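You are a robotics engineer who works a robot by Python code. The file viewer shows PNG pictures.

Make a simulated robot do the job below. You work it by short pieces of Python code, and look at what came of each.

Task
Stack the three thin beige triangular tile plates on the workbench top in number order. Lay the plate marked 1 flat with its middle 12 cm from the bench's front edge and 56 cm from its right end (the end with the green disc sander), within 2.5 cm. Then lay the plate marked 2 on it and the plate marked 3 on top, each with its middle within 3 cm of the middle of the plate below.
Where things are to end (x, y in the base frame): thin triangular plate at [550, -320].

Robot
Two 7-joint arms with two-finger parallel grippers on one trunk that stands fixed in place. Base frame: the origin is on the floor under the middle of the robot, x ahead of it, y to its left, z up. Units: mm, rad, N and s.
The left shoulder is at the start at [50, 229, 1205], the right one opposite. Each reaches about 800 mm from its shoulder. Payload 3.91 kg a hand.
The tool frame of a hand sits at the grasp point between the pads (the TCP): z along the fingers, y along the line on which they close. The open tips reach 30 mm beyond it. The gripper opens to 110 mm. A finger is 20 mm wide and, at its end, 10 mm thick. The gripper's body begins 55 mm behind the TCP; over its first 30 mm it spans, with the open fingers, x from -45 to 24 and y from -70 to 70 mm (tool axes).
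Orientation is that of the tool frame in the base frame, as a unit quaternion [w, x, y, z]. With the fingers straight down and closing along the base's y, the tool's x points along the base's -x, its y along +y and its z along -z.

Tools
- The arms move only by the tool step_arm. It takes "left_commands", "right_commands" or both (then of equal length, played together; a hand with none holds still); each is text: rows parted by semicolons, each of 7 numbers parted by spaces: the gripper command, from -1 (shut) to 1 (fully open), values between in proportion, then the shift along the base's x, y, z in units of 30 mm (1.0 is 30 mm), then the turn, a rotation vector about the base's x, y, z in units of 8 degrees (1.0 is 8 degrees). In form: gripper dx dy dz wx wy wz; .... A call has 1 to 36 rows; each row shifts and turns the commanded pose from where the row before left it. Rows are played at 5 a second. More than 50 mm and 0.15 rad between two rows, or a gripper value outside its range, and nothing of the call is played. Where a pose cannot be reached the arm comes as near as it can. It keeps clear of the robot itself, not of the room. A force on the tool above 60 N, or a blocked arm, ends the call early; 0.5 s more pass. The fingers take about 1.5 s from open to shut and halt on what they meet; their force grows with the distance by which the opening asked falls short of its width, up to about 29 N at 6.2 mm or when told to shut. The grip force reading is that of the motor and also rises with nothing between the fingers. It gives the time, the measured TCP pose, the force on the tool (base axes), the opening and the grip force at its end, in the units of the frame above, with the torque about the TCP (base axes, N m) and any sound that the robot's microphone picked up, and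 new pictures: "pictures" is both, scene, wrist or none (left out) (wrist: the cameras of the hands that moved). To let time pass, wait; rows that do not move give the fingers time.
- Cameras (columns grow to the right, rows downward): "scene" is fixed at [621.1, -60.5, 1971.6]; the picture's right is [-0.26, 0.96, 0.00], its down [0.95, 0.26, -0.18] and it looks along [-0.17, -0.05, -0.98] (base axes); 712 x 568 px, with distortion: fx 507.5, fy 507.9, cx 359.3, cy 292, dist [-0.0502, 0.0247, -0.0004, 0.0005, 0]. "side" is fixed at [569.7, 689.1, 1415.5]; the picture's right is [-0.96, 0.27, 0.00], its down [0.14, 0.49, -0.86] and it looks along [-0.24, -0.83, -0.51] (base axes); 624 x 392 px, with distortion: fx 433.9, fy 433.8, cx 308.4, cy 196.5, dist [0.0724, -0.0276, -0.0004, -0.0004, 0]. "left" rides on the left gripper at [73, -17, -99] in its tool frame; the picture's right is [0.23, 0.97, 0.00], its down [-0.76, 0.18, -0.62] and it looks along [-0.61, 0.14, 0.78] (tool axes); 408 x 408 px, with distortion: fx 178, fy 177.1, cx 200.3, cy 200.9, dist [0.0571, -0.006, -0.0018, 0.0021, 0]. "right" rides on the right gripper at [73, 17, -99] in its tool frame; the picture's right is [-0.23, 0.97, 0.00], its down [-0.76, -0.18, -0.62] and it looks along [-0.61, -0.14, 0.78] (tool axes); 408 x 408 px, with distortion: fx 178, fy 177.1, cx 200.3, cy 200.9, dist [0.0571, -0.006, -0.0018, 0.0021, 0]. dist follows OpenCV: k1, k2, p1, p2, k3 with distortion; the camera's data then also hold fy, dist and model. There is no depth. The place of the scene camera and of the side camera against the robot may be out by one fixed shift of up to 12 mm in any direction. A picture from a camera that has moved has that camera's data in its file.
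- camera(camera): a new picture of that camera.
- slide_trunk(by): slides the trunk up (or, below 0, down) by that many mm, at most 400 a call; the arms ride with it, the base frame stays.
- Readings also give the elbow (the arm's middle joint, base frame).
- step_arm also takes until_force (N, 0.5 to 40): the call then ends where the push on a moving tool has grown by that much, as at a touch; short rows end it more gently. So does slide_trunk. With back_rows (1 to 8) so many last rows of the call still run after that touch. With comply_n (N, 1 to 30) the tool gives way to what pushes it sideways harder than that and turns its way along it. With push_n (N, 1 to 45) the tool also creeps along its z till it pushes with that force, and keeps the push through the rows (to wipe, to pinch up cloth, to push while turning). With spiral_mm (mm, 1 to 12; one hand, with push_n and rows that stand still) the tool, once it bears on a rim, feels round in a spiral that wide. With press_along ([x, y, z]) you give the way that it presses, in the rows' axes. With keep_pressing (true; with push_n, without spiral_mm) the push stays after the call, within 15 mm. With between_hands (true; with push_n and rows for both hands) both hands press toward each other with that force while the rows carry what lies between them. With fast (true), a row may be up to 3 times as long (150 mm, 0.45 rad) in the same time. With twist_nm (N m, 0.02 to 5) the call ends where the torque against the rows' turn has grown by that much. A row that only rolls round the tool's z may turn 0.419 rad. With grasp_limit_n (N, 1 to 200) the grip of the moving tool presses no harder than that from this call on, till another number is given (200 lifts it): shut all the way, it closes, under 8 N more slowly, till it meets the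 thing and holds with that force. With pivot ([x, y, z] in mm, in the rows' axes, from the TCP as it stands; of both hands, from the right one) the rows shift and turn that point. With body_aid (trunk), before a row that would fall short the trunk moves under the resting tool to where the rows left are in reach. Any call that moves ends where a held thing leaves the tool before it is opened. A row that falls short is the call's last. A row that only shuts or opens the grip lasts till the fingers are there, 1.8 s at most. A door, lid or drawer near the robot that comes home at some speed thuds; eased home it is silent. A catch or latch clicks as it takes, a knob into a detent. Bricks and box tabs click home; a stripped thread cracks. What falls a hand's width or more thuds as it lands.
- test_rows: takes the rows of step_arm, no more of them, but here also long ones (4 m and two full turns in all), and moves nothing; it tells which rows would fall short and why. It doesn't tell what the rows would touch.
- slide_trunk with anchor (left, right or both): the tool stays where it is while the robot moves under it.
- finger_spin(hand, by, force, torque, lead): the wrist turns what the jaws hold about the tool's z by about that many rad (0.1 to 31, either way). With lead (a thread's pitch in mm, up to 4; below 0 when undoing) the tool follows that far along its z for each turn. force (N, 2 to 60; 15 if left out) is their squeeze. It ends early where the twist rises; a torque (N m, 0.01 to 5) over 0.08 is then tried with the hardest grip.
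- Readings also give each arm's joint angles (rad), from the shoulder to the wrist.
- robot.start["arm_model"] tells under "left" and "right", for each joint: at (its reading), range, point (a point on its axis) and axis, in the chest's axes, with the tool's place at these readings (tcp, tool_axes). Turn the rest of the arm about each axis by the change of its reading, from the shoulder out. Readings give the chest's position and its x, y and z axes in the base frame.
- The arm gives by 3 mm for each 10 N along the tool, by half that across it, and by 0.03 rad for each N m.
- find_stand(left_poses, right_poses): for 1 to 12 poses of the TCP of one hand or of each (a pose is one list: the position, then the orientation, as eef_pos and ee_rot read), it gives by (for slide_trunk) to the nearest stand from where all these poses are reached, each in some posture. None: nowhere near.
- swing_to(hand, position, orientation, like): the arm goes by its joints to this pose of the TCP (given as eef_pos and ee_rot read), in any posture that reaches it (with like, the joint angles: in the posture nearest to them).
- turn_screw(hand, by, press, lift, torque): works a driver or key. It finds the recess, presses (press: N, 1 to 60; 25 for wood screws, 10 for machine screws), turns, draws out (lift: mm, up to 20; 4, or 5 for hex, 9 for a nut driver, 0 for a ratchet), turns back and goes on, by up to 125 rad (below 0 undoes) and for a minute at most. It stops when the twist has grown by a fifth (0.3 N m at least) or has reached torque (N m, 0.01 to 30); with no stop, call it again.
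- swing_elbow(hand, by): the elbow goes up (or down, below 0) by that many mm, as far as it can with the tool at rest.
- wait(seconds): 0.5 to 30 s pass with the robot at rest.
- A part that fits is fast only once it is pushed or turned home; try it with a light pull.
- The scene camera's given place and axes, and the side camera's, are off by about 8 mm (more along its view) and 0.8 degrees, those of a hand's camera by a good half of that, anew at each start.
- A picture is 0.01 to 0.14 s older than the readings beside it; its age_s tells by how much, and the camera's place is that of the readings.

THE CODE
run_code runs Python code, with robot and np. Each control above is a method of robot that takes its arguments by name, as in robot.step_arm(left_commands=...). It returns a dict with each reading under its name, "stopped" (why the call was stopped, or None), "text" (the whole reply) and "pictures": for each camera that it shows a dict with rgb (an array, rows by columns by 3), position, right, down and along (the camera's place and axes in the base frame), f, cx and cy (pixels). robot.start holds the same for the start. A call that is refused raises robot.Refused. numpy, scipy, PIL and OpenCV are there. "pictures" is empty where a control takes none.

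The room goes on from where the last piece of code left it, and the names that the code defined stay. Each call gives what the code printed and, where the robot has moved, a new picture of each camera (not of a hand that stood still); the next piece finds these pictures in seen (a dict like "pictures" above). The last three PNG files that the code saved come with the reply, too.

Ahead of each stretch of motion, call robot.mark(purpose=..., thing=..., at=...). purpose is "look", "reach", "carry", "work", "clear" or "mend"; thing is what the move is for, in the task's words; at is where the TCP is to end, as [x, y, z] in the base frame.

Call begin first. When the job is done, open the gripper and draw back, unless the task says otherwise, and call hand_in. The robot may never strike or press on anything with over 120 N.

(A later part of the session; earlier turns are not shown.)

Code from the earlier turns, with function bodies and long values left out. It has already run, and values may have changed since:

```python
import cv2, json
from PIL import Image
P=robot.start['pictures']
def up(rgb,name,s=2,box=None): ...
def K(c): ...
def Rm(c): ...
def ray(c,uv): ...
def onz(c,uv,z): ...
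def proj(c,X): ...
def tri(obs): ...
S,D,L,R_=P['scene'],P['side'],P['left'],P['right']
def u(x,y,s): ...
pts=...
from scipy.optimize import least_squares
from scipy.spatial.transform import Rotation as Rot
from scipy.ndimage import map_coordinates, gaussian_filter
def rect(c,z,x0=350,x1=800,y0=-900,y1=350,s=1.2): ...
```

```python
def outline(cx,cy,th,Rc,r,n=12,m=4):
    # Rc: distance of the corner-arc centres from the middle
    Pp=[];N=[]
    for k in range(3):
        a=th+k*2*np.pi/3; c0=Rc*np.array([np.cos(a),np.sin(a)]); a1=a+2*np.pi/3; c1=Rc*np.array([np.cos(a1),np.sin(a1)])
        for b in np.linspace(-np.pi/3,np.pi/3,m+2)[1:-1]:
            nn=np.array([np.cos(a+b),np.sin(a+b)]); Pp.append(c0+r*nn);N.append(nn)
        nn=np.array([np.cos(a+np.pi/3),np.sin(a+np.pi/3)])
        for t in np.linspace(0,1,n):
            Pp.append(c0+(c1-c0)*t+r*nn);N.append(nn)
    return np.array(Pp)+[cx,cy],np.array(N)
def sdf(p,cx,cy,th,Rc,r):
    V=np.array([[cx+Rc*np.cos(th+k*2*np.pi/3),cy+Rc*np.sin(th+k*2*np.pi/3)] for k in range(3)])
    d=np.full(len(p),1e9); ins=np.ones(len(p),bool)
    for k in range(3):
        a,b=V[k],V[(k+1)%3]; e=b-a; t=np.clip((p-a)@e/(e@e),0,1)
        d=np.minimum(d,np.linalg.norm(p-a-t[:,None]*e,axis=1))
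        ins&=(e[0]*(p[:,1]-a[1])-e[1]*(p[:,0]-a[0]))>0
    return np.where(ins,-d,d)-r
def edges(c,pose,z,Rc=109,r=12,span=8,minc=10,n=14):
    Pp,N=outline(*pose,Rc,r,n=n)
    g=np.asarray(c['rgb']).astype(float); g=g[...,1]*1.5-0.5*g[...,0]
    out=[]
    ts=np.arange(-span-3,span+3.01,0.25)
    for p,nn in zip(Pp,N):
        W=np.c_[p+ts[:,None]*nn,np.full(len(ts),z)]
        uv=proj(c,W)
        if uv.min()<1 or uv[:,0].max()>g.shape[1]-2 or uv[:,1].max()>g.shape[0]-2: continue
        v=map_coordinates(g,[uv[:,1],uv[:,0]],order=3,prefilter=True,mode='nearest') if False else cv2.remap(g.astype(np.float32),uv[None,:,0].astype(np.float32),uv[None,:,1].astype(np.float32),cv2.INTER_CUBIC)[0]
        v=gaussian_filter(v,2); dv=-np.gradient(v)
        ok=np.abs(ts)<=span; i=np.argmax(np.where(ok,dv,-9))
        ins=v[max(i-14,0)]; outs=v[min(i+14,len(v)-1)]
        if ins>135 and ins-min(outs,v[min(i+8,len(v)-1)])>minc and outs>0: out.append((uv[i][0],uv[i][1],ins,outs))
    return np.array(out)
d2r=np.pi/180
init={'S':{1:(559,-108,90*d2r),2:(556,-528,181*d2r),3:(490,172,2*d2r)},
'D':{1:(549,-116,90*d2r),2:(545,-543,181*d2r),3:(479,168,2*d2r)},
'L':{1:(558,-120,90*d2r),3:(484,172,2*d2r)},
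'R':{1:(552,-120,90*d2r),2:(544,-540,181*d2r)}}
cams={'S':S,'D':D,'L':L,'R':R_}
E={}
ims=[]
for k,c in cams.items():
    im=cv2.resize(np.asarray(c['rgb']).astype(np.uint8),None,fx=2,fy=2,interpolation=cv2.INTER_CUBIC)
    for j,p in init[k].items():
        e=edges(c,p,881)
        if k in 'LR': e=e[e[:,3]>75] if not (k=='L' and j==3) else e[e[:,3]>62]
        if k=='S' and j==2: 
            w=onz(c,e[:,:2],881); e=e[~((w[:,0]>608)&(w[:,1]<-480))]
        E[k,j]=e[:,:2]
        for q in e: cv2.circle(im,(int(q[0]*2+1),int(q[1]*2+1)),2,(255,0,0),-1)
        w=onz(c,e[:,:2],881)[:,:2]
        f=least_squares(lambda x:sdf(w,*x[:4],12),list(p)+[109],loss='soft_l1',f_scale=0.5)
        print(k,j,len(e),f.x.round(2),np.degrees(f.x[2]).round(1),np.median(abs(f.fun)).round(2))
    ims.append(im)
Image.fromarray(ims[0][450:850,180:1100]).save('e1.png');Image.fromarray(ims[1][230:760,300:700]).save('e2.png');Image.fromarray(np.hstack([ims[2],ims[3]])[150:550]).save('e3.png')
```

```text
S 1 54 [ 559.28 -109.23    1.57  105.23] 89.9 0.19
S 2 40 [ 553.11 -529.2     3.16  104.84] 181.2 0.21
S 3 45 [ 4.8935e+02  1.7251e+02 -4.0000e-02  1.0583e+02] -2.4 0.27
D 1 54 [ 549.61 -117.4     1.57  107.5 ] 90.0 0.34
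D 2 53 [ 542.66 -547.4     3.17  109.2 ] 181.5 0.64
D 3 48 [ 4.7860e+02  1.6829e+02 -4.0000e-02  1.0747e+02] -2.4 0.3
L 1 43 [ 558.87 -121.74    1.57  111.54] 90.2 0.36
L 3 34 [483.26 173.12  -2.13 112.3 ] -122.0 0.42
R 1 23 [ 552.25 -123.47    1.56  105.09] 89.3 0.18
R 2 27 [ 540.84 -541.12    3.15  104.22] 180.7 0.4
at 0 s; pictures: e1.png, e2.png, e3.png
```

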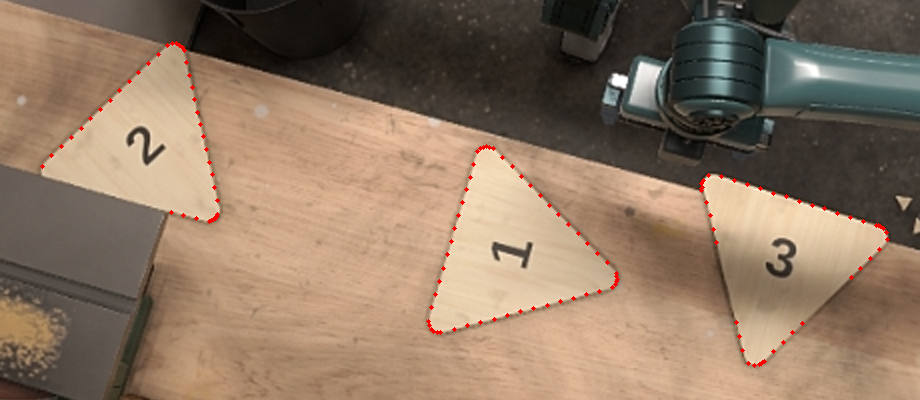

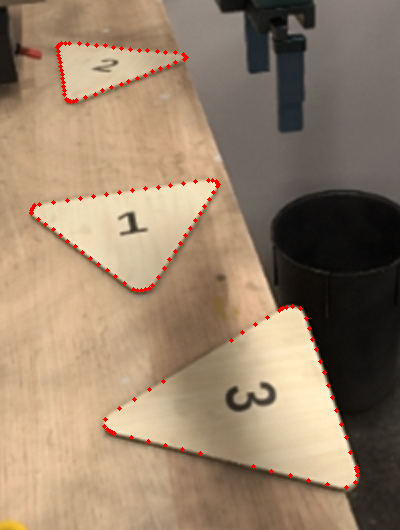

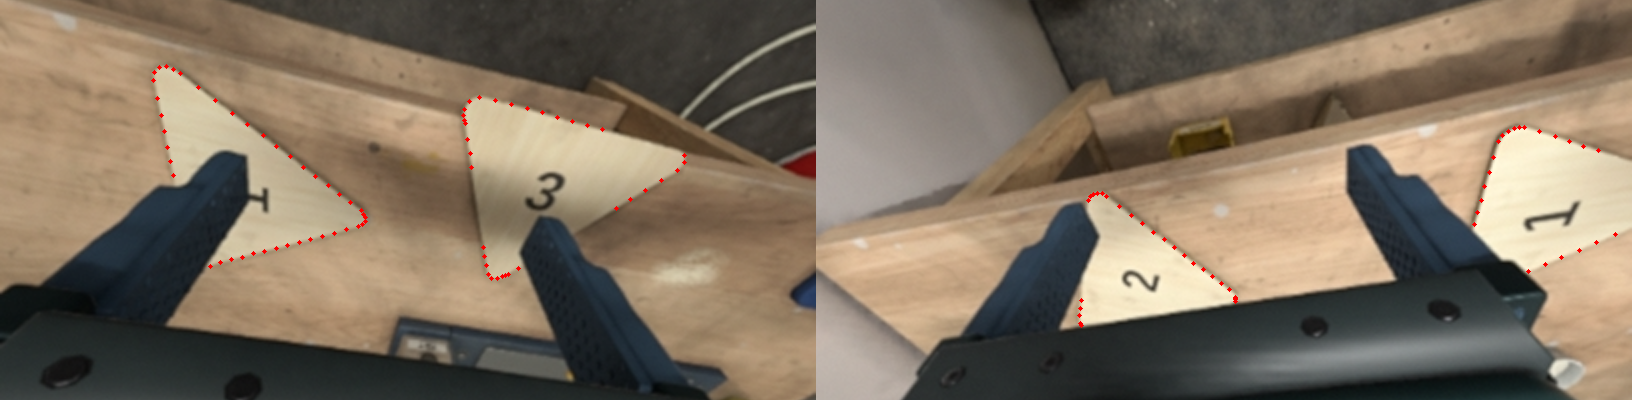

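```python
def Rq(q): return Rot.from_quat([q[1],q[2],q[3],q[0]]).as_matrix()
def Qr(R):
    q=Rot.from_matrix(R).as_quat(); return [float(q[3]),float(q[0]),float(q[1]),float(q[2])]
def corr(c,x):
    # x: shift and turn in the camera's own axes
    R=Rm(c); c2=dict(c); c2['position']=np.array(c['position'])+x[:3]@R
    R2=Rot.from_rotvec(x[3:6]*d2r).as_matrix()@R
    c2['right'],c2['down'],c2['along']=R2; return c2
st=robot.start
def tool(h,p,st=st): return np.array(st[h+'_eef_pos'])+np.array(p,float).reshape(-1,3)@Rq(st[h+'_ee_rot']).T
print((proj(L,tool('left',[[10,-55,30],[-10,-55,30],[10,55,30],[-10,55,30]]))+.5)*3)
print((proj(R_,tool('right',[[10,-55,30],[-10,-55,30],[10,55,30],[-10,55,30]]))+.5)*3)
print((proj(D,tool('left',[[-10,65,30],[10,65,30],[-10,-55,30],[10,-55,30]]))+.5-[140,60])*6)
# marks picked in the rectified views (pixel -> world at z=881 -> camera pixel)
def rp(c,px,py): return proj(c,[[350+(py%540)/1.2,-900+px/1.2,881]])[0]
marks={
'w1':{'S':(127,115),'R':(122,633),'D':(108,641)},
'w2':{'S':(582,161),'R':(565,684),'D':(575,689)},
'w3':{'S':(807,116),'R':(787,640),'D':(803,642),'L':(789,105)},
'w4':{'S':(265,233),'D':(253,762)},
'knot':{'S':(1084,162),'D':(1085,689),'L':(1075,152)},
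'w5':{'S':(1221,284),'D':(1223,813),'L':(1217,278)},
'k2':{'S':(1001,447),'D':(1004,976),'L':(991,451)},
'w6':{'S':(1132,507),'L':(1127,511)},
'w7':{'S':(168,127),'R':(161,646)},
'w8':{'S':(673,129),'R':(655,652)},
}
MK={m:{k:rp(cams[k],*v) for k,v in o.items()} for m,o in marks.items()}
front={'S':[(60,109),(300,109.5),(700,110),(1000,110.5),(1480,112)],'D':[(200,637),(700,637),(1000,637.5),(1450,639)],'L':[(850,98),(1100,97),(1460,97)],'R':[(200,627),(600,632),(900,636)]}
FE={k:np.array([rp(cams[k],*p) for p in v]) for k,v in front.items()}
RE={'S':np.array([rp(S,41,150),rp(S,41,280)]),'R':np.array([rp(R_,37,680),rp(R_,37,780)]),'D':np.array([rp(D,22,680),rp(D,20,780)])}
FT=[('L',tool('left',[[10,-55,30],[-10,-55,30],[10,55,30],[-10,55,30]]),np.array([u(370,460,3),u(372,517,3),u(810,550,3),u(781,600,3)])),
('R',tool('right',[[10,-55,30],[-10,-55,30],[10,55,30],[-10,55,30]]),np.array([u(400,530,3),u(424,578,3),u(797,449,3),u(797,508,3)])),
('D',tool('left',[[-10,65,30],[10,65,30],[-10,-55,30],[10,-55,30]]),np.array([u(895,726,6),u(970,722,6),u(803,550,6),u(869,543,6)])+[140,60])]
ks='SDLR'
def unpack(x):
    C={k:corr(cams[k],x[6*i:6*i+6]) for i,k in enumerate(ks)}
    return C,x[24:33].reshape(3,3),x[33:39],x[39:].reshape(-1,2)
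def res(x,zfix=None):
    C,pl,(Rc,r,zt,t,xe,ye),mk=unpack(x); o=[]
    for i,k in enumerate(ks):
        sp,sa=((6,0.5) if k in 'SD' else (3,0.3))
        o+=[x[6*i:6*i+3]/sp,x[6*i+3:6*i+6]/sa]
    for (k,j),e in E.items():
        o.append(sdf(onz(C[k],e,zt)[:,:2],*pl[j-1],Rc,r)/(1.5 if not(k=='D' and j==2) else 3))
    for i,(m,ob) in enumerate(MK.items()):
        for k,uv in ob.items(): o.append((proj(C[k],[[*mk[i],zt-t]])[0]-uv)/0.5)
    for k,e in FE.items(): o.append((onz(C[k],e,zt-t)[:,0]-xe)/1.5)
    for k,e in RE.items(): o.append((onz(C[k],e,zt-t)[:,1]-ye)/(2 if k=='S' else 6))
    for k,X,uv in FT: o.append((proj(C[k],X)-uv).ravel()/1.2)
    o.append([(t-3.5)/1,(xe-430)/4,(ye+880)/5])
    if zfix is not None: o.append([(zt-zfix)/0.5])
    return np.concatenate(o)
x0=np.r_[np.zeros(24),555,-118,90*d2r,546,-538,181*d2r,482,170,-2.4*d2r,107,12,881,3.5,430,-878,np.array([onz(S,MK[m]['S'],878)[0,:2] for m in MK]).ravel()]
f=least_squares(res,x0,loss='soft_l1')
np.set_printoptions(suppress=True,linewidth=150)
C,pl,g,mk=unpack(f.x); xBA=f.x
print(f.x[:24].reshape(4,6).round(2)); print(pl.round(2),np.degrees(pl[:,2])); print(g.round(1),f.cost,len(f.fun))
cov=np.linalg.inv(f.jac.T@f.jac); print(np.sqrt(np.diag(cov))[24:39].round(1))
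for k,X,uv in FT: print(k,(proj(C[k],X)-uv).round(1).tolist())
S2,D2=C['S'],C['D']
print('sander table corner',tri([(S2,u(347,663,2)),(D2,u(430,282,2.5))]))
print('cabinet',onz(S2,[u(650,322,2),u(455,283,2)],50), tri([(S2,u(650,322,2)),(D2,u(1020,770,2.5))]))
```

```text
[[400.31586129 456.40237362]
 [400.84047957 524.44549617]
 [804.69270033 541.95106238]
 [773.84545925 596.83886611]]
[[402.01989328 532.39888753]
 [433.08134542 588.76874467]
 [815.54642949 443.11719433]
 [813.95537743 513.9129583 ]]
[[896.60617323 719.35887582]
 [966.9159433  709.97558081]
 [805.35467488 544.43384033]
 [867.7566112  537.2365737 ]]
[[-1.68 -3.96 -6.55 -0.39  0.12  0.1 ]
 [ 0.34 -6.    3.18  0.34  0.1  -0.07]
 [ 3.2  -1.67 10.68 -0.67  0.3  -0.16]
 [ 2.29  1.91 -5.79  0.1  -0.27  0.59]]
[[ 550.32 -115.85    1.57]
 [ 544.89 -538.68    3.17]
 [ 479.23  167.07   -0.04]] [ 90.02797516 181.37721428  -2.33496734]
[ 105.6   12.4  883.2    5.8  431.  -882.6] 45.67843689659396 547
[1.  0.8 0.  1.1 1.2 0.  0.9 1.3 0.  0.6 0.3 1.1 0.5 0.9 2.6]
L [[0.6, -0.7], [1.0, 4.8], [0.0, -0.4], [-1.3, 2.5]]
R [[-0.4, -1.7], [1.5, 0.7], [-0.5, -1.9], [-0.7, 1.1]]
D [[0.7, -0.1], [-0.1, -1.1], [0.7, -0.5], [0.2, -0.6]]
sander table corner (array([ 611.6, -429.5, 1034.6]), [0.7, 0.7])
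cabinet [[-220.55856157 -444.83709302   50.        ]
 [-198.27710795 -858.70233437   50.        ]] (array([-166.4, -426.3,  149.3]), [10.3, 10.3])
at 0 s; pictures: none, as the robot has not moved
```

```python
def Rz(a): return Rot.from_euler('z',a,degrees=True).as_matrix()
def Ry(a): return Rot.from_euler('y',a,degrees=True).as_matrix()
def Rx(a): return Rot.from_euler('x',a,degrees=True).as_matrix()
DOWN=np.array([[-1,0,0],[0,1,0],[0,0,-1.]]).T
HOR=np.array([[0,1,0],[0,0,1],[1,0,0.]]).T      # camera on the +y side
HOR2=np.array([[0,-1,0],[0,0,-1],[1,0,0.]]).T   # camera on the -y side
def longrow(p0,R0,p1,R1,g=1):
    d=(np.array(p1,float)-p0)/30; w=Rot.from_matrix(R1@R0.T).as_rotvec()/(8*d2r)
    return f"{g:.3f} "+" ".join(f"{v:.4f}" for v in np.r_[d,w])
def testpath(h,poses,cur=None):
    cur=cur or st
    p=np.array(cur[h+'_eef_pos'],float);R=Rq(cur[h+'_ee_rot']);rows=[]
    for p1,R1 in poses:
        rows.append(longrow(p,R,p1,R1)); p=np.array(p1,float);R=R1
    r=robot.test_rows(**{h+'_commands':';'.join(rows)})
    return r['text']
V90=Rz(-90)@DOWN
print(testpath('right',[((530,-539,950),V90),((530,-539,913),V90),((480,-539,913),V90),((440,-539,960),Ry(-30)@V90),((345,-541,910),HOR),((395,-541,881),HOR),((395,-541,920),HOR),((395,-320,920),HOR),((395,-320,885),HOR),((345,-320,885),HOR),((345,-150,881),Rz(15)@HOR),((390,-100,881),Rz(30)@HOR),((390,-0,881),Rz(30)@HOR),((390,70,881),Rz(45)@HOR)]))
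print(testpath('left',[((550,-116,950),DOWN),((550,-116,913),DOWN),((550,-320,913),DOWN)]))
print(testpath('left',[((550,-116,950),Rz(-45)@DOWN),((550,-116,913),Rz(-45)@DOWN),((550,-320,913),Rz(-45)@DOWN)]))
for H in (HOR,HOR2):
  for yaw in (0,-30,-45,-60):
    print(yaw,robot.find_stand(left_poses=[[395,-320,885]+Qr(Rz(yaw)@H)])['text'])
```

```text
right hand would fall short: row 1, 2 (row 1: joint 1 at its end (1 is at the shoulder); short by 11.0 mm and 0.07 rad; another posture of the arm reaches the last pose; with body_aid the robot looks for a place from which the rows are in reach)
left hand would fall short: row 2, 3 (row 2: joint 2 at its end (1 is at the shoulder); short by 37.0 mm and 0.0 rad; no clear posture reaches the last pose from here; with body_aid the robot looks for a place from which the rows are in reach)
left hand would fall short: row 1, 2, 3 (row 1: joint 7 at its end (1 is at the shoulder); short by 12.0 mm and 0.035 rad; no clear posture reaches the last pose from here; with body_aid the robot looks for a place from which the rows are in reach)
0 by: None
-30 by: None
-45 by: -200.0
-60 by: -200.0
0 by: None
-30 by: None
-45 by: -200.0
-60 by: -200.0
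at 0 s; pictures: scene, side
```

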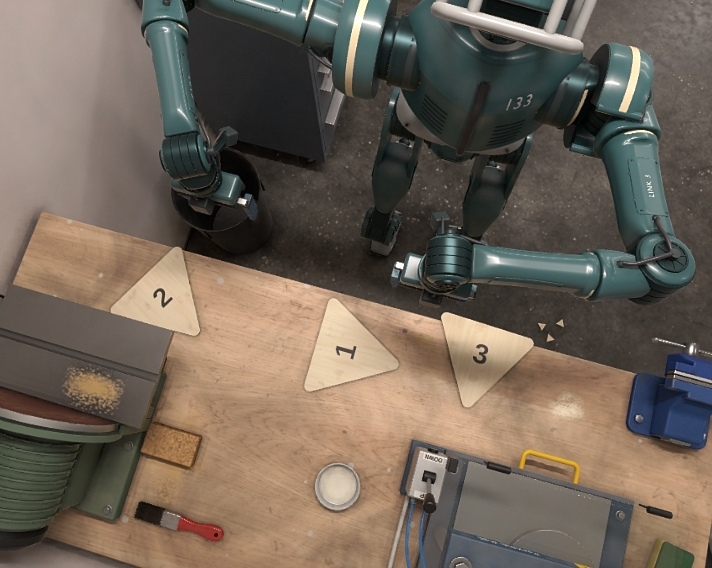

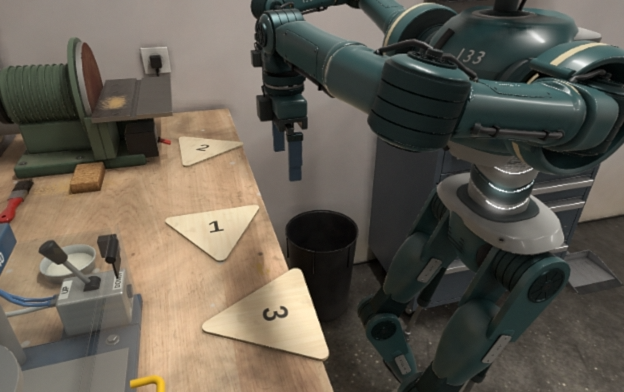

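```python
AM=robot.start['arm_model']
def fk(h,q,chest=(0.7,0.3,1206.1)):
    m=AM[h]; R=np.eye(3); t=np.zeros(3); pts=[]
    for i in range(7):
        a=np.array(m['axis'][i]);a=a/np.linalg.norm(a); p=np.array(m['point'][i])
        pts.append(R@p+t+chest)
        Ri=Rot.from_rotvec(a*(q[i]-m['at'][i])).as_matrix(); ti=p-Ri@p
        t=R@ti+t; R=R@Ri
    return R@np.array(m['tcp'])+t+chest,R@np.array(m['tool_axes']).T,np.array(pts)
def ik(h,p,R,q0,chest=(0.7,0.3,1206.1),w=1.0):
    rg=np.array(AM[h]['range'])
    def r(q):
        a,b,_=fk(h,q,chest); return np.r_[a-p,200*Rot.from_matrix(b@R.T).as_rotvec(),w*(q-q0)]
    f=least_squares(r,np.clip(q0,rg[:,0]+.06,rg[:,1]-.06),bounds=(rg[:,0]+.05,rg[:,1]-.05))
    return f.x,np.linalg.norm(f.fun[:6]),fk(h,f.x,chest)[2][3]
qn=np.array([0.5,0.8,-0.3,1.6,-0.8,1.0,-1.0])
for p,R in [((550,-116,913),V90),((550,-116,913),DOWN),((550,-320,913),V90),((530,-539,913),V90),((480,-539,913),V90),((345,-541,881),HOR),((395,-541,881),HOR),((345,-320,881),HOR),((395,-320,881),HOR),((360,-100,881),Rz(30)@HOR),((370,50,881),Rz(45)@HOR)]:
    q,e,el=ik('right',np.array(p),R,qn); print(p,q.round(2),round(e,1),el.round())
for Rr,n in ((V90,'V90'),(DOWN,'DOWN'),(Rz(-45)@DOWN,'V45')):
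    print(n,testpath('right',[((550,-116,950),Rr),((550,-116,913),Rr),((550,-320,913),Rr),((530,-539,950),Rr),((530,-539,913),Rr),((480,-539,913),Rr)]))
print(robot.find_stand(right_poses=[list(p)+Qr(R) for p,R in [((550,-116,913),V90),((550,-320,913),V90),((530,-539,913),V90),((345,-541,881),HOR),((395,-541,881),HOR),((345,-320,881),HOR),((395,-320,881),HOR),((360,-100,881),Rz(30)@HOR),((370,50,881),Rz(45)@HOR)]])['text'])
```

```text
(550, -116, 913) [ 1.17  0.35 -1.23  1.23 -1.99  1.62 -0.77] 0.0 [ 327. -318. 1097.]
(550, -116, 913) [ 1.23  0.37 -1.34  1.22 -1.9   1.56 -2.32] 0.0 [ 332. -322. 1112.]
(550, -320, 913) [ 1.07  0.73 -1.05  1.25 -1.97  1.61 -1.16] 0.0 [ 268. -424. 1099.]
(530, -539, 913) [ 1.12  0.9  -1.01  0.77 -1.9   1.51 -1.77] 0.0 [ 240. -462. 1127.]
(480, -539, 913) [ 0.9   1.08 -0.84  1.11 -1.89  1.54 -1.65] 0.0 [ 183. -496. 1118.]
(345, -541, 881) [-0.11  0.06  1.13  1.64 -1.57  1.12 -2.95] 21.2 [  27. -266.  899.]
(395, -541, 881) [-0.08  0.14  0.98  1.57 -1.57  0.97 -2.95] 19.9 [  38. -287.  901.]
(345, -320, 881) [-0.74  0.51 -0.01  2.04 -2.09 -0.4  -2.2 ] 0.0 [-117. -380.  993.]
(395, -320, 881) [-0.57  0.46 -0.01  1.97 -2.02 -0.27 -2.29] 0.0 [ -82. -365.  960.]
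(360, -100, 881) [-0.38  0.54 -0.55  2.02 -2.11 -0.23 -2.37] 0.0 [ -34. -378.  947.]
(370, 50, 881) [-0.13  0.27 -0.77  1.84 -2.2  -0.02 -2.42] 0.0 [  25. -298.  904.]
V90 right hand would fall short: row 1, 2, 3, 4, 5 (row 1: joint 1, 2 at its end (1 is at the shoulder); short by 101.0 mm and 0.419 rad; another posture of the arm reaches the last pose; with body_aid the robot looks for a place from which the rows are in reach)
DOWN right hand would fall short: row 1, 2, 3, 4, 5, 6 (row 1: joint 1, 2 at its end (1 is at the shoulder); short by 103.0 mm and 0.0 rad; another posture of the arm reaches the last pose; with body_aid the robot looks for a place from which the rows are in reach)
V45 right hand would fall short: row 1, 2, 3, 4, 5 (row 1: joint 1, 2 at its end (1 is at the shoulder); short by 103.0 mm and 0.209 rad; another posture of the arm reaches the last pose; with body_aid the robot looks for a place from which the rows are in reach)
by: 0.0
at 0 s; pictures: scene, side
```

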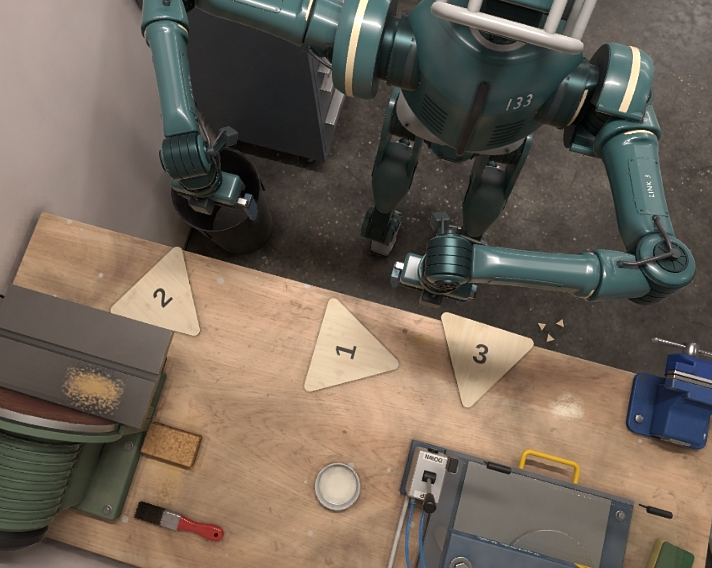

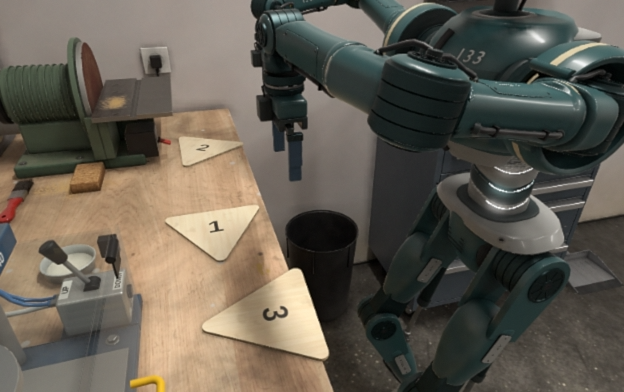

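```python
q0=np.array(st['right_joint angles'])
Ra=Rz(-60)@DOWN
for qq in ([1.2,0.4,-1.25,1.3,-1.9,1.6,-1.3],[1.0,0.3,-0.9,1.3,-2.2,1.6,-1.3]):
    q1,e,el=ik('right',np.array([550,-116,965]),Ra,np.array(qq)); print(q1.round(2),e,el.round())
    for s in np.linspace(0,1,9):
        p,R,pts=fk('right',q0+(q1-q0)*s); print('  ',p.round(),R[:,2].round(2),pts[3].round(),pts[5].round())
rng=np.random.default_rng(0); rg=np.array(AM['right']['range'])
for nm,H in (('HOR',HOR),('HOR2',HOR2)):
  for p,yaw in (((350,-530,881),0),((350,-520,881),-20),((350,-320,881),0)):
    sols=[]
    for i in range(14):
        q,e,el=ik('right',np.array(p),Rz(yaw)@H,rng.uniform(rg[:,0],rg[:,1])*0.6,w=0.3)
        if e<1 and q[1]<1.5: sols.append((q,el))
    print(nm,p,yaw)
    for q,el in sorted(sols,key=lambda s:s[1][2]): print('    ',q.round(2),el.round())
```

```text
[ 1.28  0.38 -1.25  1.27 -1.9   1.69 -1.26] 0.0007266291251349176 [ 335. -325. 1127.]
   [ 359. -406. 1088.] [ 0. -0. -1.] [  83. -524. 1298.] [ 359. -406. 1278.]
   [ 365. -435. 1058.] [ 0.03  0.1  -0.99] [  69. -537. 1243.] [ 359. -455. 1246.]
   [ 378. -439. 1016.] [ 0.04  0.21 -0.98] [  76. -538. 1185.] [ 370. -479. 1202.]
   [ 401. -416.  975.] [ 0.03  0.3  -0.95] [ 101. -526. 1134.] [ 396. -473. 1156.]
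   [ 432. -371.  942.] [-0.01  0.35 -0.94] [ 143. -504. 1095.] [ 435. -438. 1120.]
   [ 466. -309.  924.] [-0.06  0.35 -0.93] [ 194. -471. 1074.] [ 478. -377. 1101.]
   [ 498. -241.  923.] [-0.1   0.29 -0.95] [ 248. -429. 1073.] [ 517. -297. 1103.]
   [ 526. -175.  937.] [-0.08  0.17 -0.98] [ 297. -379. 1092.] [ 542. -208. 1124.]
   [ 550. -116.  965.] [ 0.  0. -1.] [ 335. -325. 1127.] [ 550. -116. 1155.]
[ 1.11  0.29 -0.95  1.27 -2.15  1.85 -1.34] 0.001521483321330966 [ 326. -303. 1083.]
   [ 359. -406. 1088.] [ 0. -0. -1.] [  83. -524. 1298.] [ 359. -406. 1278.]
   [ 367. -440. 1060.] [ 0.04  0.08 -1.  ] [  70. -537. 1240.] [ 359. -454. 1249.]
   [ 380. -450. 1020.] [ 0.05  0.16 -0.99] [  76. -537. 1179.] [ 369. -480. 1207.]
   [ 402. -434.  977.] [ 0.04  0.23 -0.97] [  99. -524. 1124.] [ 394. -477. 1162.]
   [ 432. -393.  942.] [ 0.    0.28 -0.96] [ 138. -499. 1081.] [ 431. -446. 1124.]
   [ 467. -334.  921.] [-0.04  0.29 -0.96] [ 187. -463. 1054.] [ 474. -389. 1103.]
   [ 501. -264.  918.] [-0.07  0.24 -0.97] [ 239. -416. 1045.] [ 514. -310. 1102.]
   [ 530. -189.  934.] [-0.07  0.14 -0.99] [ 287. -362. 1056.] [ 542. -217. 1121.]
   [ 550. -116.  965.] [ 0.  0. -1.] [ 326. -303. 1083.] [ 550. -116. 1155.]
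HOR (350, -530, 881) 0
     [ 0.2  -0.05  1.44  1.59  1.36 -1.44 -0.01] [ 116. -233.  903.]
     [-0.36  0.22  0.82  1.59  2.06 -0.8  -0.1 ] [ -43. -312.  922.]
     [-0.56  0.45  0.59  1.59 -0.54  0.58  2.71] [ -82. -372.  965.]
     [ 0.77  0.05  2.05  1.59  0.73 -1.96 -0.3 ] [ 259. -263.  978.]
     [-0.69  0.64  0.43  1.59  0.06  0.52  2.28] [ -90. -421. 1007.]
     [-0.7   0.65  0.42  1.59  0.09  0.52  2.25] [ -90. -423. 1009.]
     [-0.28  1.48 -0.91  1.59  1.55  1.19  1.48] [  50. -536. 1161.]
     [ 0.02  1.49 -1.25  1.59 -1.56 -1.22 -1.66] [  58. -536. 1164.]
     [ 0.18  1.5  -1.41  1.59  1.59  1.24  1.48] [  61. -536. 1165.]
     [ 0.4   1.5  -1.65  1.59 -1.54 -1.25 -1.66] [  66. -536. 1166.]
     [ 0.48  1.5  -1.74  1.59  1.61  1.26  1.48] [  67. -536. 1167.]
HOR (350, -520, 881) -20
     [-0.11 -0.17  1.06  1.78  1.57 -0.72  0.01] [  27. -192.  899.]
     [ 0.07 -0.25  1.26  1.78  1.43 -0.91 -0.01] [  77. -170.  902.]
     [ 0.15 -0.27  1.35  1.78  1.38 -1.   -0.02] [ 101. -164.  907.]
     [ 0.37 -0.3   1.59  1.78  1.23 -1.21 -0.09] [ 160. -158.  924.]
     [-0.56  0.28  0.53  1.78 -0.01  0.18  2.07] [ -91. -323.  946.]
     [-0.56  0.29  0.52  1.78  0.07  0.18  2.  ] [ -92. -326.  948.]
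     [-0.63  0.41  0.43  1.78  0.78  0.24  1.38] [-100. -359.  968.]
     [ 0.76 -0.21  2.01  1.78  0.96 -1.56 -0.27] [ 255. -183.  977.]
     [-0.68  0.53  0.34  1.78  1.14  0.35  1.11] [-102. -391.  989.]
     [-0.72  0.61  0.29  1.78  1.29  0.44  1.03] [ -99. -412. 1005.]
     [-0.79  0.87  0.11  1.78  1.56  0.71  0.96] [ -75. -467. 1052.]
     [ 0.55  1.45 -1.78  1.78  2.04  1.39  1.14] [  77. -534. 1155.]
HOR (350, -320, 881) 0
     [-0.47 -0.35  0.6   2.03  1.72 -0.69 -0.18] [ -69. -133.  936.]
     [-0.47 -0.35  0.6   2.03  1.72 -0.69 -0.18] [ -69. -133.  936.]
     [-0.47 -0.35  0.6   2.03  1.72 -0.69 -0.18] [ -69. -133.  936.]
     [-0.47 -0.35  0.6   2.03  1.72 -0.69 -0.18] [ -69. -133.  936.]
     [-0.68  0.14  0.22  2.03 -0.37  0.23  2.18] [-128. -276.  956.]
     [-0.69  0.16  0.21  2.03 -0.27  0.22  2.09] [-128. -282.  958.]
     [-0.7   0.19  0.19  2.03 -0.1   0.22  1.93] [-129. -292.  961.]
     [-0.71  0.26  0.15  2.03  0.25  0.22  1.62] [-128. -311.  966.]
     [-0.7   0.71 -0.16  2.03  1.33  0.59  0.77] [ -87. -429. 1013.]
     [-0.69  0.78 -0.21  2.03  1.39  0.66  0.74] [ -76. -444. 1021.]
     [-0.6   0.96 -0.4   2.03 -1.61 -0.84 -2.43] [ -39. -477. 1043.]
     [-0.13  1.21 -1.04  2.03  1.72  1.18  0.73] [  44. -513. 1081.]
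     [ 0.18  1.25 -1.4   2.03 -1.36 -1.3  -2.39] [  74. -517. 1092.]
     [ 0.44  1.25 -1.7   2.03 -1.32 -1.38 -2.37] [  98. -517. 1100.]
HOR2 (350, -530, 881) 0
     [-0.13  0.06  1.08  1.59 -1.43  1.07  0.01] [  19. -265.  899.]
     [-0.27  0.15  0.93  1.59 -1.25  0.91 -0.04] [ -18. -290.  909.]
     [-0.44  0.3   0.74  1.59  2.22 -0.71  2.95] [ -60. -332.  935.]
     [-0.59  0.49  0.55  1.59 -0.41  0.55 -0.52] [ -86. -384.  974.]
     [-0.61  0.52  0.53  1.59  2.81 -0.54  2.56] [ -87. -391.  980.]
     [-0.69  0.65  0.43  1.59  0.06  0.52 -0.87] [ -90. -422. 1008.]
     [-0.79  0.85  0.27  1.59  0.62  0.6  -1.27] [ -79. -465. 1052.]
     [-0.11  1.49 -1.1   1.59 -1.57 -1.21  1.48] [  55. -536. 1163.]
     [-0.    1.49 -1.22  1.59  1.58  1.22 -1.66] [  57. -536. 1164.]
     [ 0.27  1.5  -1.51  1.59  1.6   1.24 -1.66] [  63. -536. 1166.]
     [ 0.42  1.5  -1.67  1.59  1.61  1.25 -1.66] [  66. -536. 1167.]
     [ 0.46  1.5  -1.72  1.59 -1.53 -1.26  1.48] [  67. -536. 1167.]
     [ 0.49  1.5  -1.75  1.59 -1.53 -1.26  1.48] [  68. -536. 1167.]
     [ 0.65  1.49 -1.92  1.59  1.62  1.27 -1.66] [  71. -536. 1168.]
HOR2 (350, -520, 881) -20
     [-0.35  0.01  0.79  1.78 -1.25  0.41 -0.08] [ -42. -245.  910.]
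     [-0.46  0.14  0.65  1.78 -0.85  0.26 -0.35] [ -71. -284.  926.]
     [-0.47  0.15  0.64  1.78 -0.82  0.25 -0.38] [ -73. -286.  927.]
     [-0.48  0.16  0.63  1.78 -0.77  0.24 -0.42] [ -75. -289.  928.]
     [-0.5   0.19  0.6   1.78 -0.59  0.21 -0.56] [ -80. -299.  933.]
     [-0.53  0.23  0.57  1.78 -0.36  0.19 -0.77] [ -85. -309.  939.]
     [-0.58  0.31  0.5   1.78  0.23  0.18 -1.29] [ -94. -332.  951.]
     [-0.6   0.35  0.47  1.78  0.49  0.2  -1.51] [ -97. -343.  958.]
     [-0.63  0.41  0.43  1.78 -2.34 -0.24  1.36] [-100. -360.  968.]
     [-0.79  0.88  0.11  1.78 -1.58 -0.71  0.96] [ -75. -468. 1053.]
     [-0.15  1.43 -1.01  1.78  1.98  1.31 -2.04] [  52. -533. 1146.]
     [-0.07  1.44 -1.1   1.78  1.99  1.32 -2.04] [  56. -534. 1147.]
     [ 0.67  1.45 -1.91  1.78 -1.09 -1.41  1.15] [  81. -534. 1157.]
HOR2 (350, -320, 881) 0
     [-0.59 -0.14  0.41  2.03 -1.17  0.45 -0.31] [-107. -194.  941.]
     [-0.65  0.    0.31  2.03 -0.89  0.32 -0.52] [-121. -235.  947.]
     [-0.68  0.11  0.24  2.03 -0.5   0.24 -0.84] [-127. -268.  954.]
     [-0.68  0.13  0.22  2.03  2.73 -0.23  2.21] [-128. -274.  956.]
     [-0.69  0.16  0.21  2.03 -0.3   0.23 -1.03] [-128. -281.  958.]
     [-0.7   0.22  0.17  2.03  0.04  0.22 -1.33] [-129. -299.  963.]
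     [-0.71  0.31  0.11  2.03  0.49  0.24 -1.74] [-127. -326.  971.]
     [-0.17  1.2  -0.99  2.03 -1.43 -1.17  0.73] [  40. -512. 1079.]
     [ 0.    1.23 -1.2   2.03 -1.4  -1.24  0.74] [  58. -515. 1086.]
     [ 0.03  1.24 -1.23  2.03  1.75  1.25 -2.4 ] [  61. -515. 1087.]
     [ 0.12  1.25 -1.34  2.03  1.77  1.28 -2.39] [  70. -516. 1090.]
     [ 0.22  1.25 -1.45  2.03  1.79  1.31 -2.39] [  78. -517. 1093.]
     [ 0.23  1.25 -1.46  2.03 -1.35 -1.31  0.76] [  79. -517. 1093.]
at 0 s; pictures: none, as the robot has not moved
```

```python
from scipy.spatial.transform import Slerp
cur=dict(st)
CMD={h:[np.array(st[h+'_eef_pos'],float),Rq(st[h+'_ee_rot'])] for h in ('left','right')}
def gcmd(w): return float(np.clip(w/55.-1,-1,1))
def show(r,h):
    global cur
    cur=r
    R=Rq(r[h+'_ee_rot'])
    print('t',r['time_s'],'stop',r['stopped'],'pos',r[h+'_eef_pos'],'z',R[:,2].round(3),'y',R[:,1].round(3),'F',r[h+'_force'],'T',r[h+'_wrist_torque'],'w',r[h+'_gripper_width'],r[h+'_grip_force'],'q',r[h+'_joint angles'],'el',r[h+'_elbow'],'chest',r.get('chest position'))
    for ln in r['text'].split('\n'):
        if 'sound' in ln or 'short' in ln or 'heard' in ln: print('   ',ln)
def mkrows(p0,R0,way,step=28,ang=7.5,ease=True):
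    # way: list of (pos, R, grip); smooth path through the points, eased at both ends
    Ps=[np.array(p0,float)]+[np.array(w[0],float) for w in way]; Rs=[R0]+[w[1] for w in way]
    seg=[max(np.linalg.norm(Ps[i+1]-Ps[i])/step,np.degrees(Rot.from_matrix(Rs[i+1]@Rs[i].T).magnitude())/ang,1e-3) for i in range(len(way))]
    T=np.r_[0,np.cumsum(seg)]; n=int(np.ceil(T[-1]+(1.2 if ease else 0)))
    wts=np.ones(n)
    if ease and n>=3: wts[0]=0.5; wts[-1]=0.35
    ts=np.cumsum(wts)/wts.sum()*T[-1]; ts[-1]=T[-1]
    sl=Slerp(T,Rot.from_matrix(np.array(Rs))); rows=[];p=Ps[0];R=R0
    for t in ts:
        p1=np.array([np.interp(t,T,[q[k] for q in Ps]) for k in range(3)]); R1=sl([t]).as_matrix()[0]
        i=min(np.searchsorted(T,t-1e-9)-1,len(way)-1)
        rows.append(longrow(p,R,p1,R1,gcmd(way[max(i,0)][2]))); p,R=p1,R1
    return rows
def pose(h): return np.array(cur[h+'_eef_pos'],float),Rq(cur[h+'_ee_rot'])
q1,e,el=ik('right',np.array([535,-160,1035]),Ra,np.array([1.3,0.5,-1.35,1.4,-1.8,1.65,-1.2])); print(q1.round(2),e,el.round())
low=1e9
for s in np.linspace(0,1,11):
    p,R,pts=fk('right',q0+(q1-q0)*s); tips=p+np.array([[0,65,30],[0,-65,30]])@R.T; low=min(low,tips[:,2].min()); print('  ',p.round(),tips[:,2].round(),pts[3].round())
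assert low>930
robot.mark(purpose='reach',thing='plate marked 1',at=[550,-116,913])
r=robot.swing_to(hand='right',position=[535,-160,1035],orientation=Qr(Ra),like=[float(v) for v in q1]); show(r,'right')
print(r['text'])
rows=mkrows(*pose('right'),[((550,-120,970),Ra,70),((550,-116,926),Ra,70)])
print(robot.test_rows(right_commands=';'.join(rows))['text'])
r=robot.step_arm(right_commands=';'.join(rows),pictures='none'); show(r,'right')
```

```text
[ 1.43  0.53 -1.28  1.42 -1.73  1.76 -1.24] 0.0007997135568232586 [ 326. -369. 1172.]
   [ 359. -406. 1088.] [1058. 1058.] [  83. -524. 1298.]
   [ 361. -427. 1071.] [1046. 1035.] [  69. -534. 1259.]
   [ 367. -434. 1048.] [1029. 1007.] [  69. -539. 1218.]
   [ 380. -426. 1022.] [1008.  979.] [  81. -537. 1178.]
   [ 399. -404. 1000.] [987. 956.] [ 104. -528. 1144.]
   [ 423. -371.  984.] [971. 941.] [ 137. -514. 1119.]
   [ 449. -330.  977.] [962. 937.] [ 177. -494. 1105.]
   [ 474. -285.  980.] [960. 942.] [ 219. -469. 1104.]
   [ 497. -239.  991.] [967. 957.] [ 260. -439. 1115.]
   [ 518. -197. 1009.] [981. 978.] [ 297. -406. 1139.]
   [ 535. -160. 1035.] [1005. 1005.] [ 326. -369. 1172.]
t 3.8 stop None pos [535.0, -161.3, 1035.2] z [ 0.001  0.002 -1.   ] y [0.866 0.5   0.002] F [0.5, -0.8, 0.5] T [0.0, 0.01, 0.0] w 110.1 0.1 q [1.428, 0.529, -1.285, 1.412, -1.73, 1.759, -1.244] el [324.0, -367.5, 1170.9] chest [0.6, 0.3, 1206.5]
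time_s: 3.8
left_eef_pos: [417.3, 8.6, 1106.6]
left_ee_rot: [0.0, 0.0, 1.0, 0.0]
left_force: [-0.2, -0.8, 1.2]
left_wrist_torque: [-0.03, 0.02, 0.02]
left_gripper_width: 110.1
left_grip_force: 0.1
left_joint angles: [1.805, 0.293, -1.56, 1.679, -1.339, 1.623, -1.749]
left_elbow: [343.8, 300.1, 1277.2]
right_eef_pos: [535.0, -161.3, 1035.2]
right_ee_rot: [0.0, 0.5, 0.866, 0.001]
right_force: [0.5, -0.8, 0.5]
right_wrist_torque: [0.0, 0.01, 0.0]
right_gripper_width: 110.1
right_grip_force: 0.1
right_joint angles: [1.428, 0.529, -1.285, 1.412, -1.73, 1.759, -1.244]
right_elbow: [324.0, -367.5, 1170.9]
trunk travel left (down, up): [-425.0, 78.0]
chest position: [0.6, 0.3, 1206.5]
chest axes: [[1.0, 0.0, 0.0001], [0.0, 1.0, 0.0], [-0.0001, 0.0, 1.0]]
every row is in reach
t 5.5 stop None pos [549.2, -114.7, 925.5] z [ 0.002 -0.001 -1.   ] y [0.866 0.5   0.001] F [-0.4, 0.4, 0.8] T [0.0, 0.04, -0.01] w 70.2 0.0 q [1.283, 0.377, -1.381, 1.237, -1.852, 1.557, -1.257] el [333.3, -324.7, 1123.5] chest [0.7, 0.3, 1206.5]
at 6 s; pictures: scene, right, side
```

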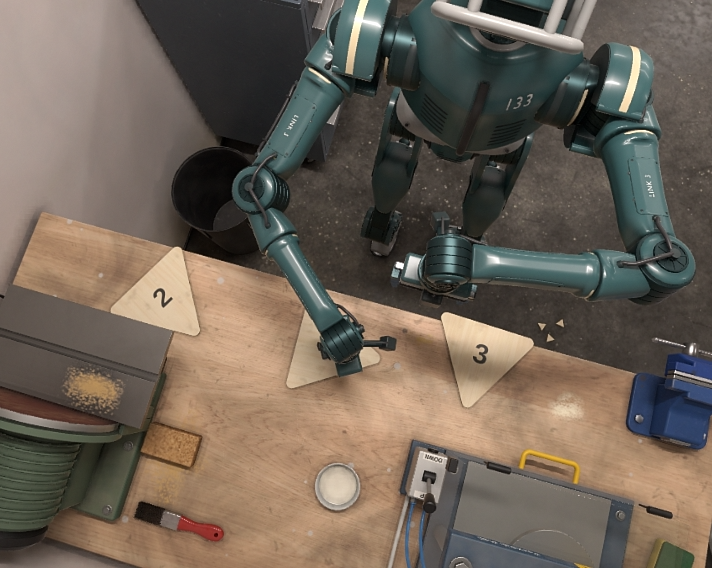

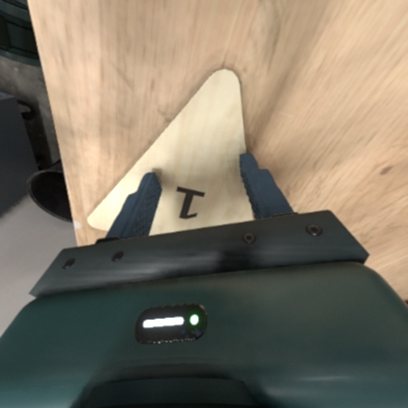

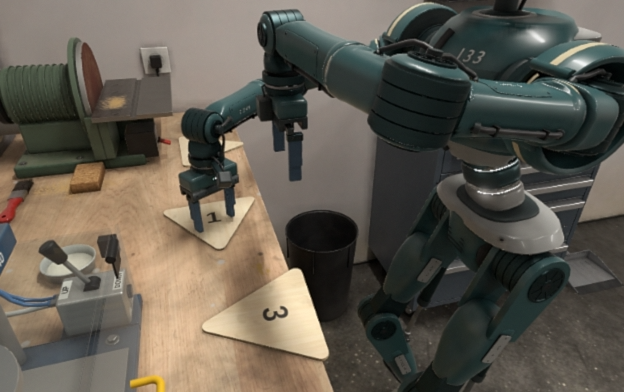

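```python
print(r['text'])
def cal(pics):
    o={}
    for k,n,i in (('S','scene',0),('D','side',1),('L','left',2),('R','right',3)):
        if n in pics: o[k]=corr(pics[n],xBA[6*i:6*i+6])
    return o
def fitplate(c,p,z,span=8,verbose=True,mino=60,keep=None):
    p=np.array(p,float)
    for sp in (span,4):
        e=edges(c,p,z,105.6,12.4,span=sp,n=18)
        if len(e)<6: return None
        e=e[e[:,3]>mino] if mino else e
        w=onz(c,e[:,:2],z)[:,:2]
        if keep is not None: w=w[keep(w)]
        f=least_squares(lambda x:sdf(w,*x,105.6,12.4),p,loss='cauchy',f_scale=0.8); p=f.x
    if verbose: print('fit',p[:2].round(1),np.degrees(p[2]).round(1),'n',len(w),'inl',int((abs(f.fun)<1.5).sum()))
    return p
def draw(c,poses,z=883,box=(380,720,-660,300),s=1.5):
    im=rect(c,z,*box,s=s)
    for p in poses:
        Pp,_=outline(*p,105.6,12.4,n=10,m=5)
        for q in Pp: cv2.circle(im,(int(round((q[1]-box[2])*s)),int(round((q[0]-box[0])*s))),1,(255,0,0),-1)
    return im
c=cal(seen)
for k in 'SDR': p1=fitplate(c[k],(550,-156,90*d2r),883)
p1=fitplate(c['D'],(550,-156,90*d2r),883)
p2=fitplate(c['S'],pl[1],883,keep=lambda w:~((w[:,0]>600)&(w[:,1]<-480))); p3=fitplate(c['S'],pl[2],883,mino=0)
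Image.fromarray(np.vstack([draw(c[k],[p1,p2,p3]) for k in 'SDR'])).save('r1.png')
```

```text
time_s: 5.5
left_eef_pos: [417.4, 8.7, 1106.7]
left_ee_rot: [0.0, 0.0, 1.0, 0.0]
left_force: [-0.4, 0.2, 0.6]
left_wrist_torque: [-0.01, 0.02, 0.01]
left_gripper_width: 110.1
left_grip_force: 0.0
left_joint angles: [1.805, 0.295, -1.56, 1.679, -1.339, 1.623, -1.749]
left_elbow: [343.8, 300.1, 1277.2]
right_eef_pos: [549.2, -114.7, 925.5]
right_ee_rot: [0.001, 0.5, 0.866, 0.0]
right_force: [-0.4, 0.4, 0.8]
right_wrist_torque: [0.0, 0.04, -0.01]
right_gripper_width: 70.2
right_grip_force: 0.0
right_joint angles: [1.283, 0.377, -1.381, 1.237, -1.852, 1.557, -1.257]
right_elbow: [333.3, -324.7, 1123.5]
right joints allow a turn about the tool's z of: [4.712, -1.745]
trunk travel left (down, up): [-425.0, 78.0]
chest position: [0.7, 0.3, 1206.5]
chest axes: [[1.0, 0.0, 0.0001], [0.0, 1.0, 0.0], [-0.0001, 0.0, 1.0]]
fit [ 552.1 -157.5] 92.0 n 40 inl 37
fit [ 552.2 -153.4] 92.1 n 53 inl 52
fit [ 552.8 -160.9] 2131.9 n 33 inl 29
fit [ 552.2 -153.4] 92.1 n 53 inl 52
fit [ 545.2 -538.8] 181.6 n 44 inl 44
fit [479.2 167.2] -2.4 n 53 inl 53
at 6 s; pictures: r1.png
```

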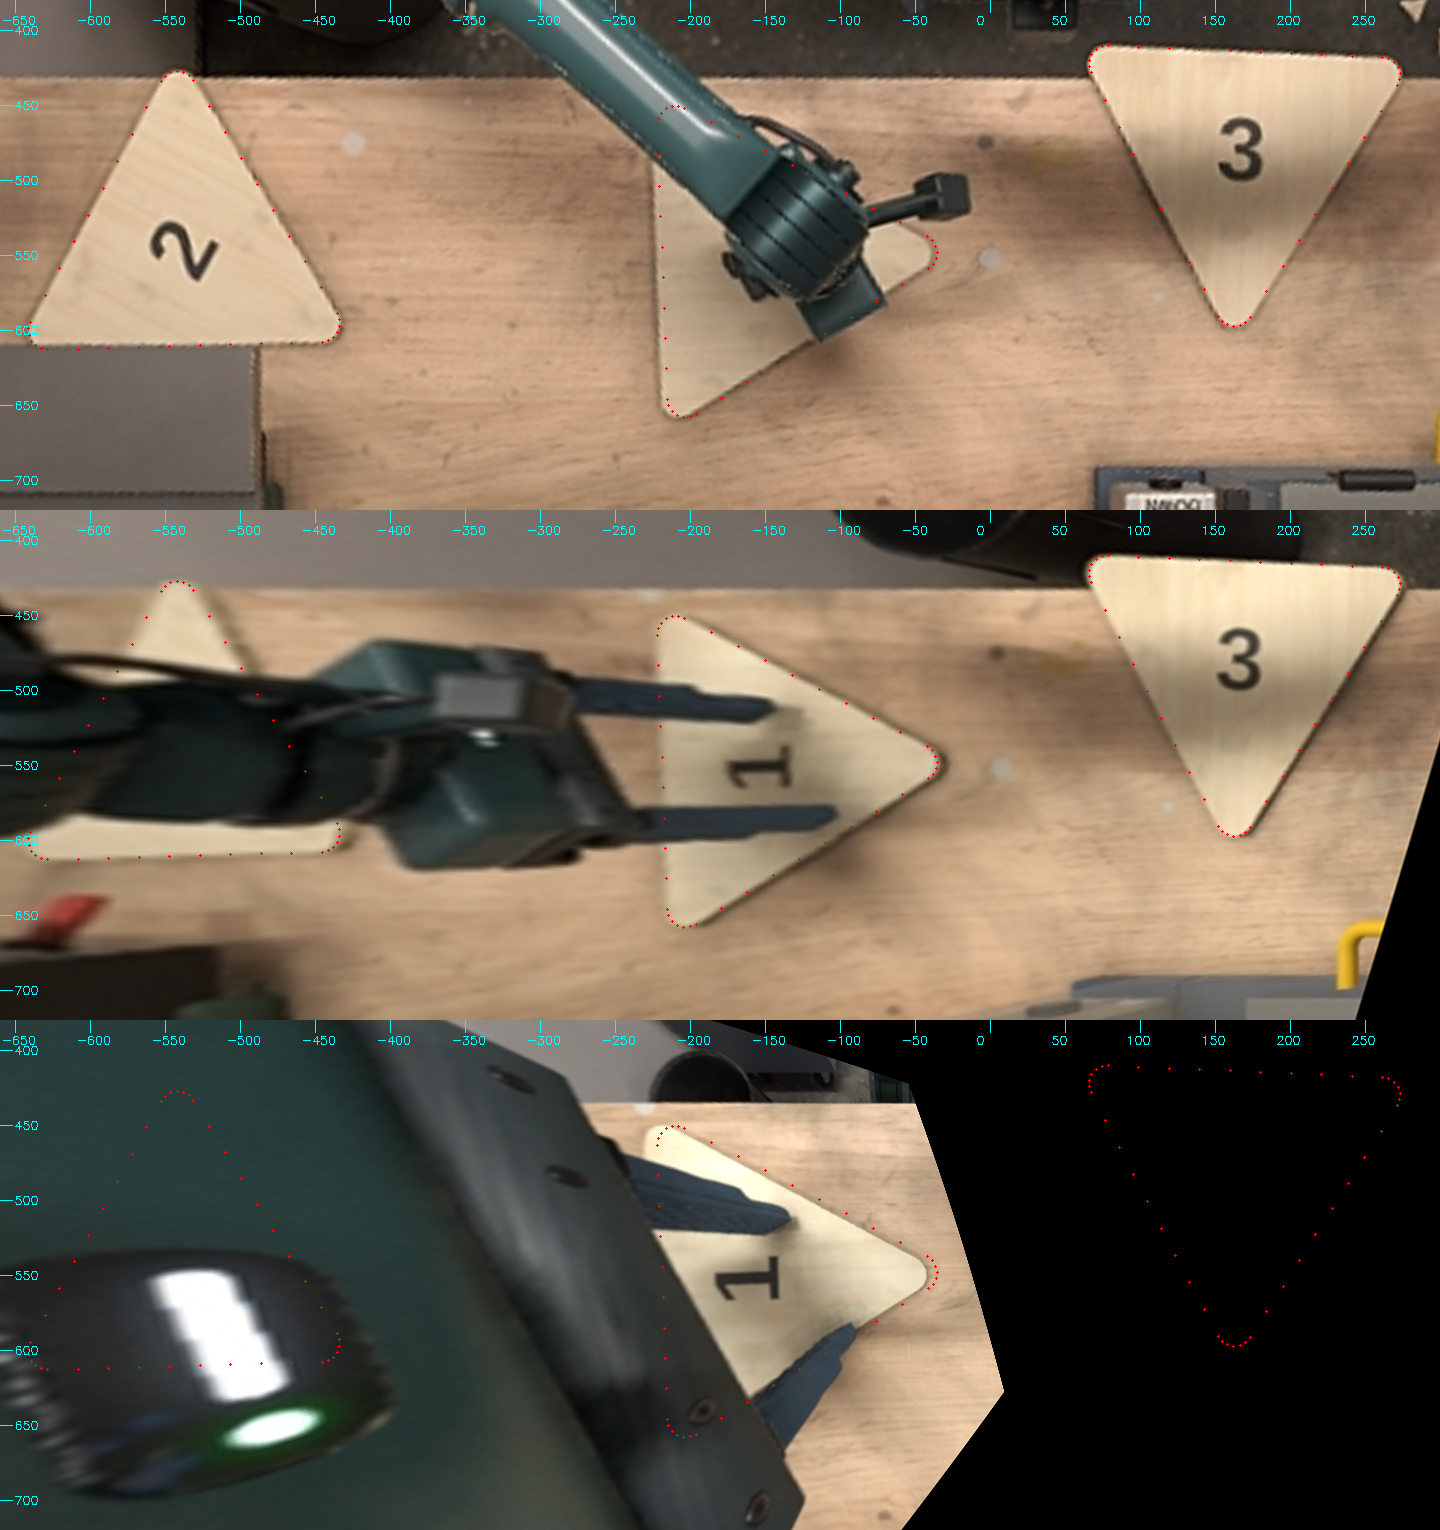

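```python
def snap(names=('scene','side','right')):
    o={}
    for n in names: o.update(robot.camera(camera=n)['pictures'])
    return o
print({k:v['age_s'] for k,v in seen.items()})
for i in range(2):
    pics=snap(); c=cal(pics)
    for k in 'SDR': fitplate(c[k],(552,-157,92*d2r),883)
up(pics['side']['rgb'],'side_z.png',6,(140,150,300,280))
```

```text
{'scene': 0.046, 'right': 0.02, 'left': 0.025, 'side': 0.082}
fit [ 554.8 -157.9] 90.4 n 10 inl 6
fit [ 550.9 -158. ] 89.9 n 11 inl 7
fit [ 554.3 -157.9] 90.9 n 10 inl 7
fit [ 549.6 -154.6] 90.4 n 14 inl 9
at 6 s; pictures: side_z.png
```

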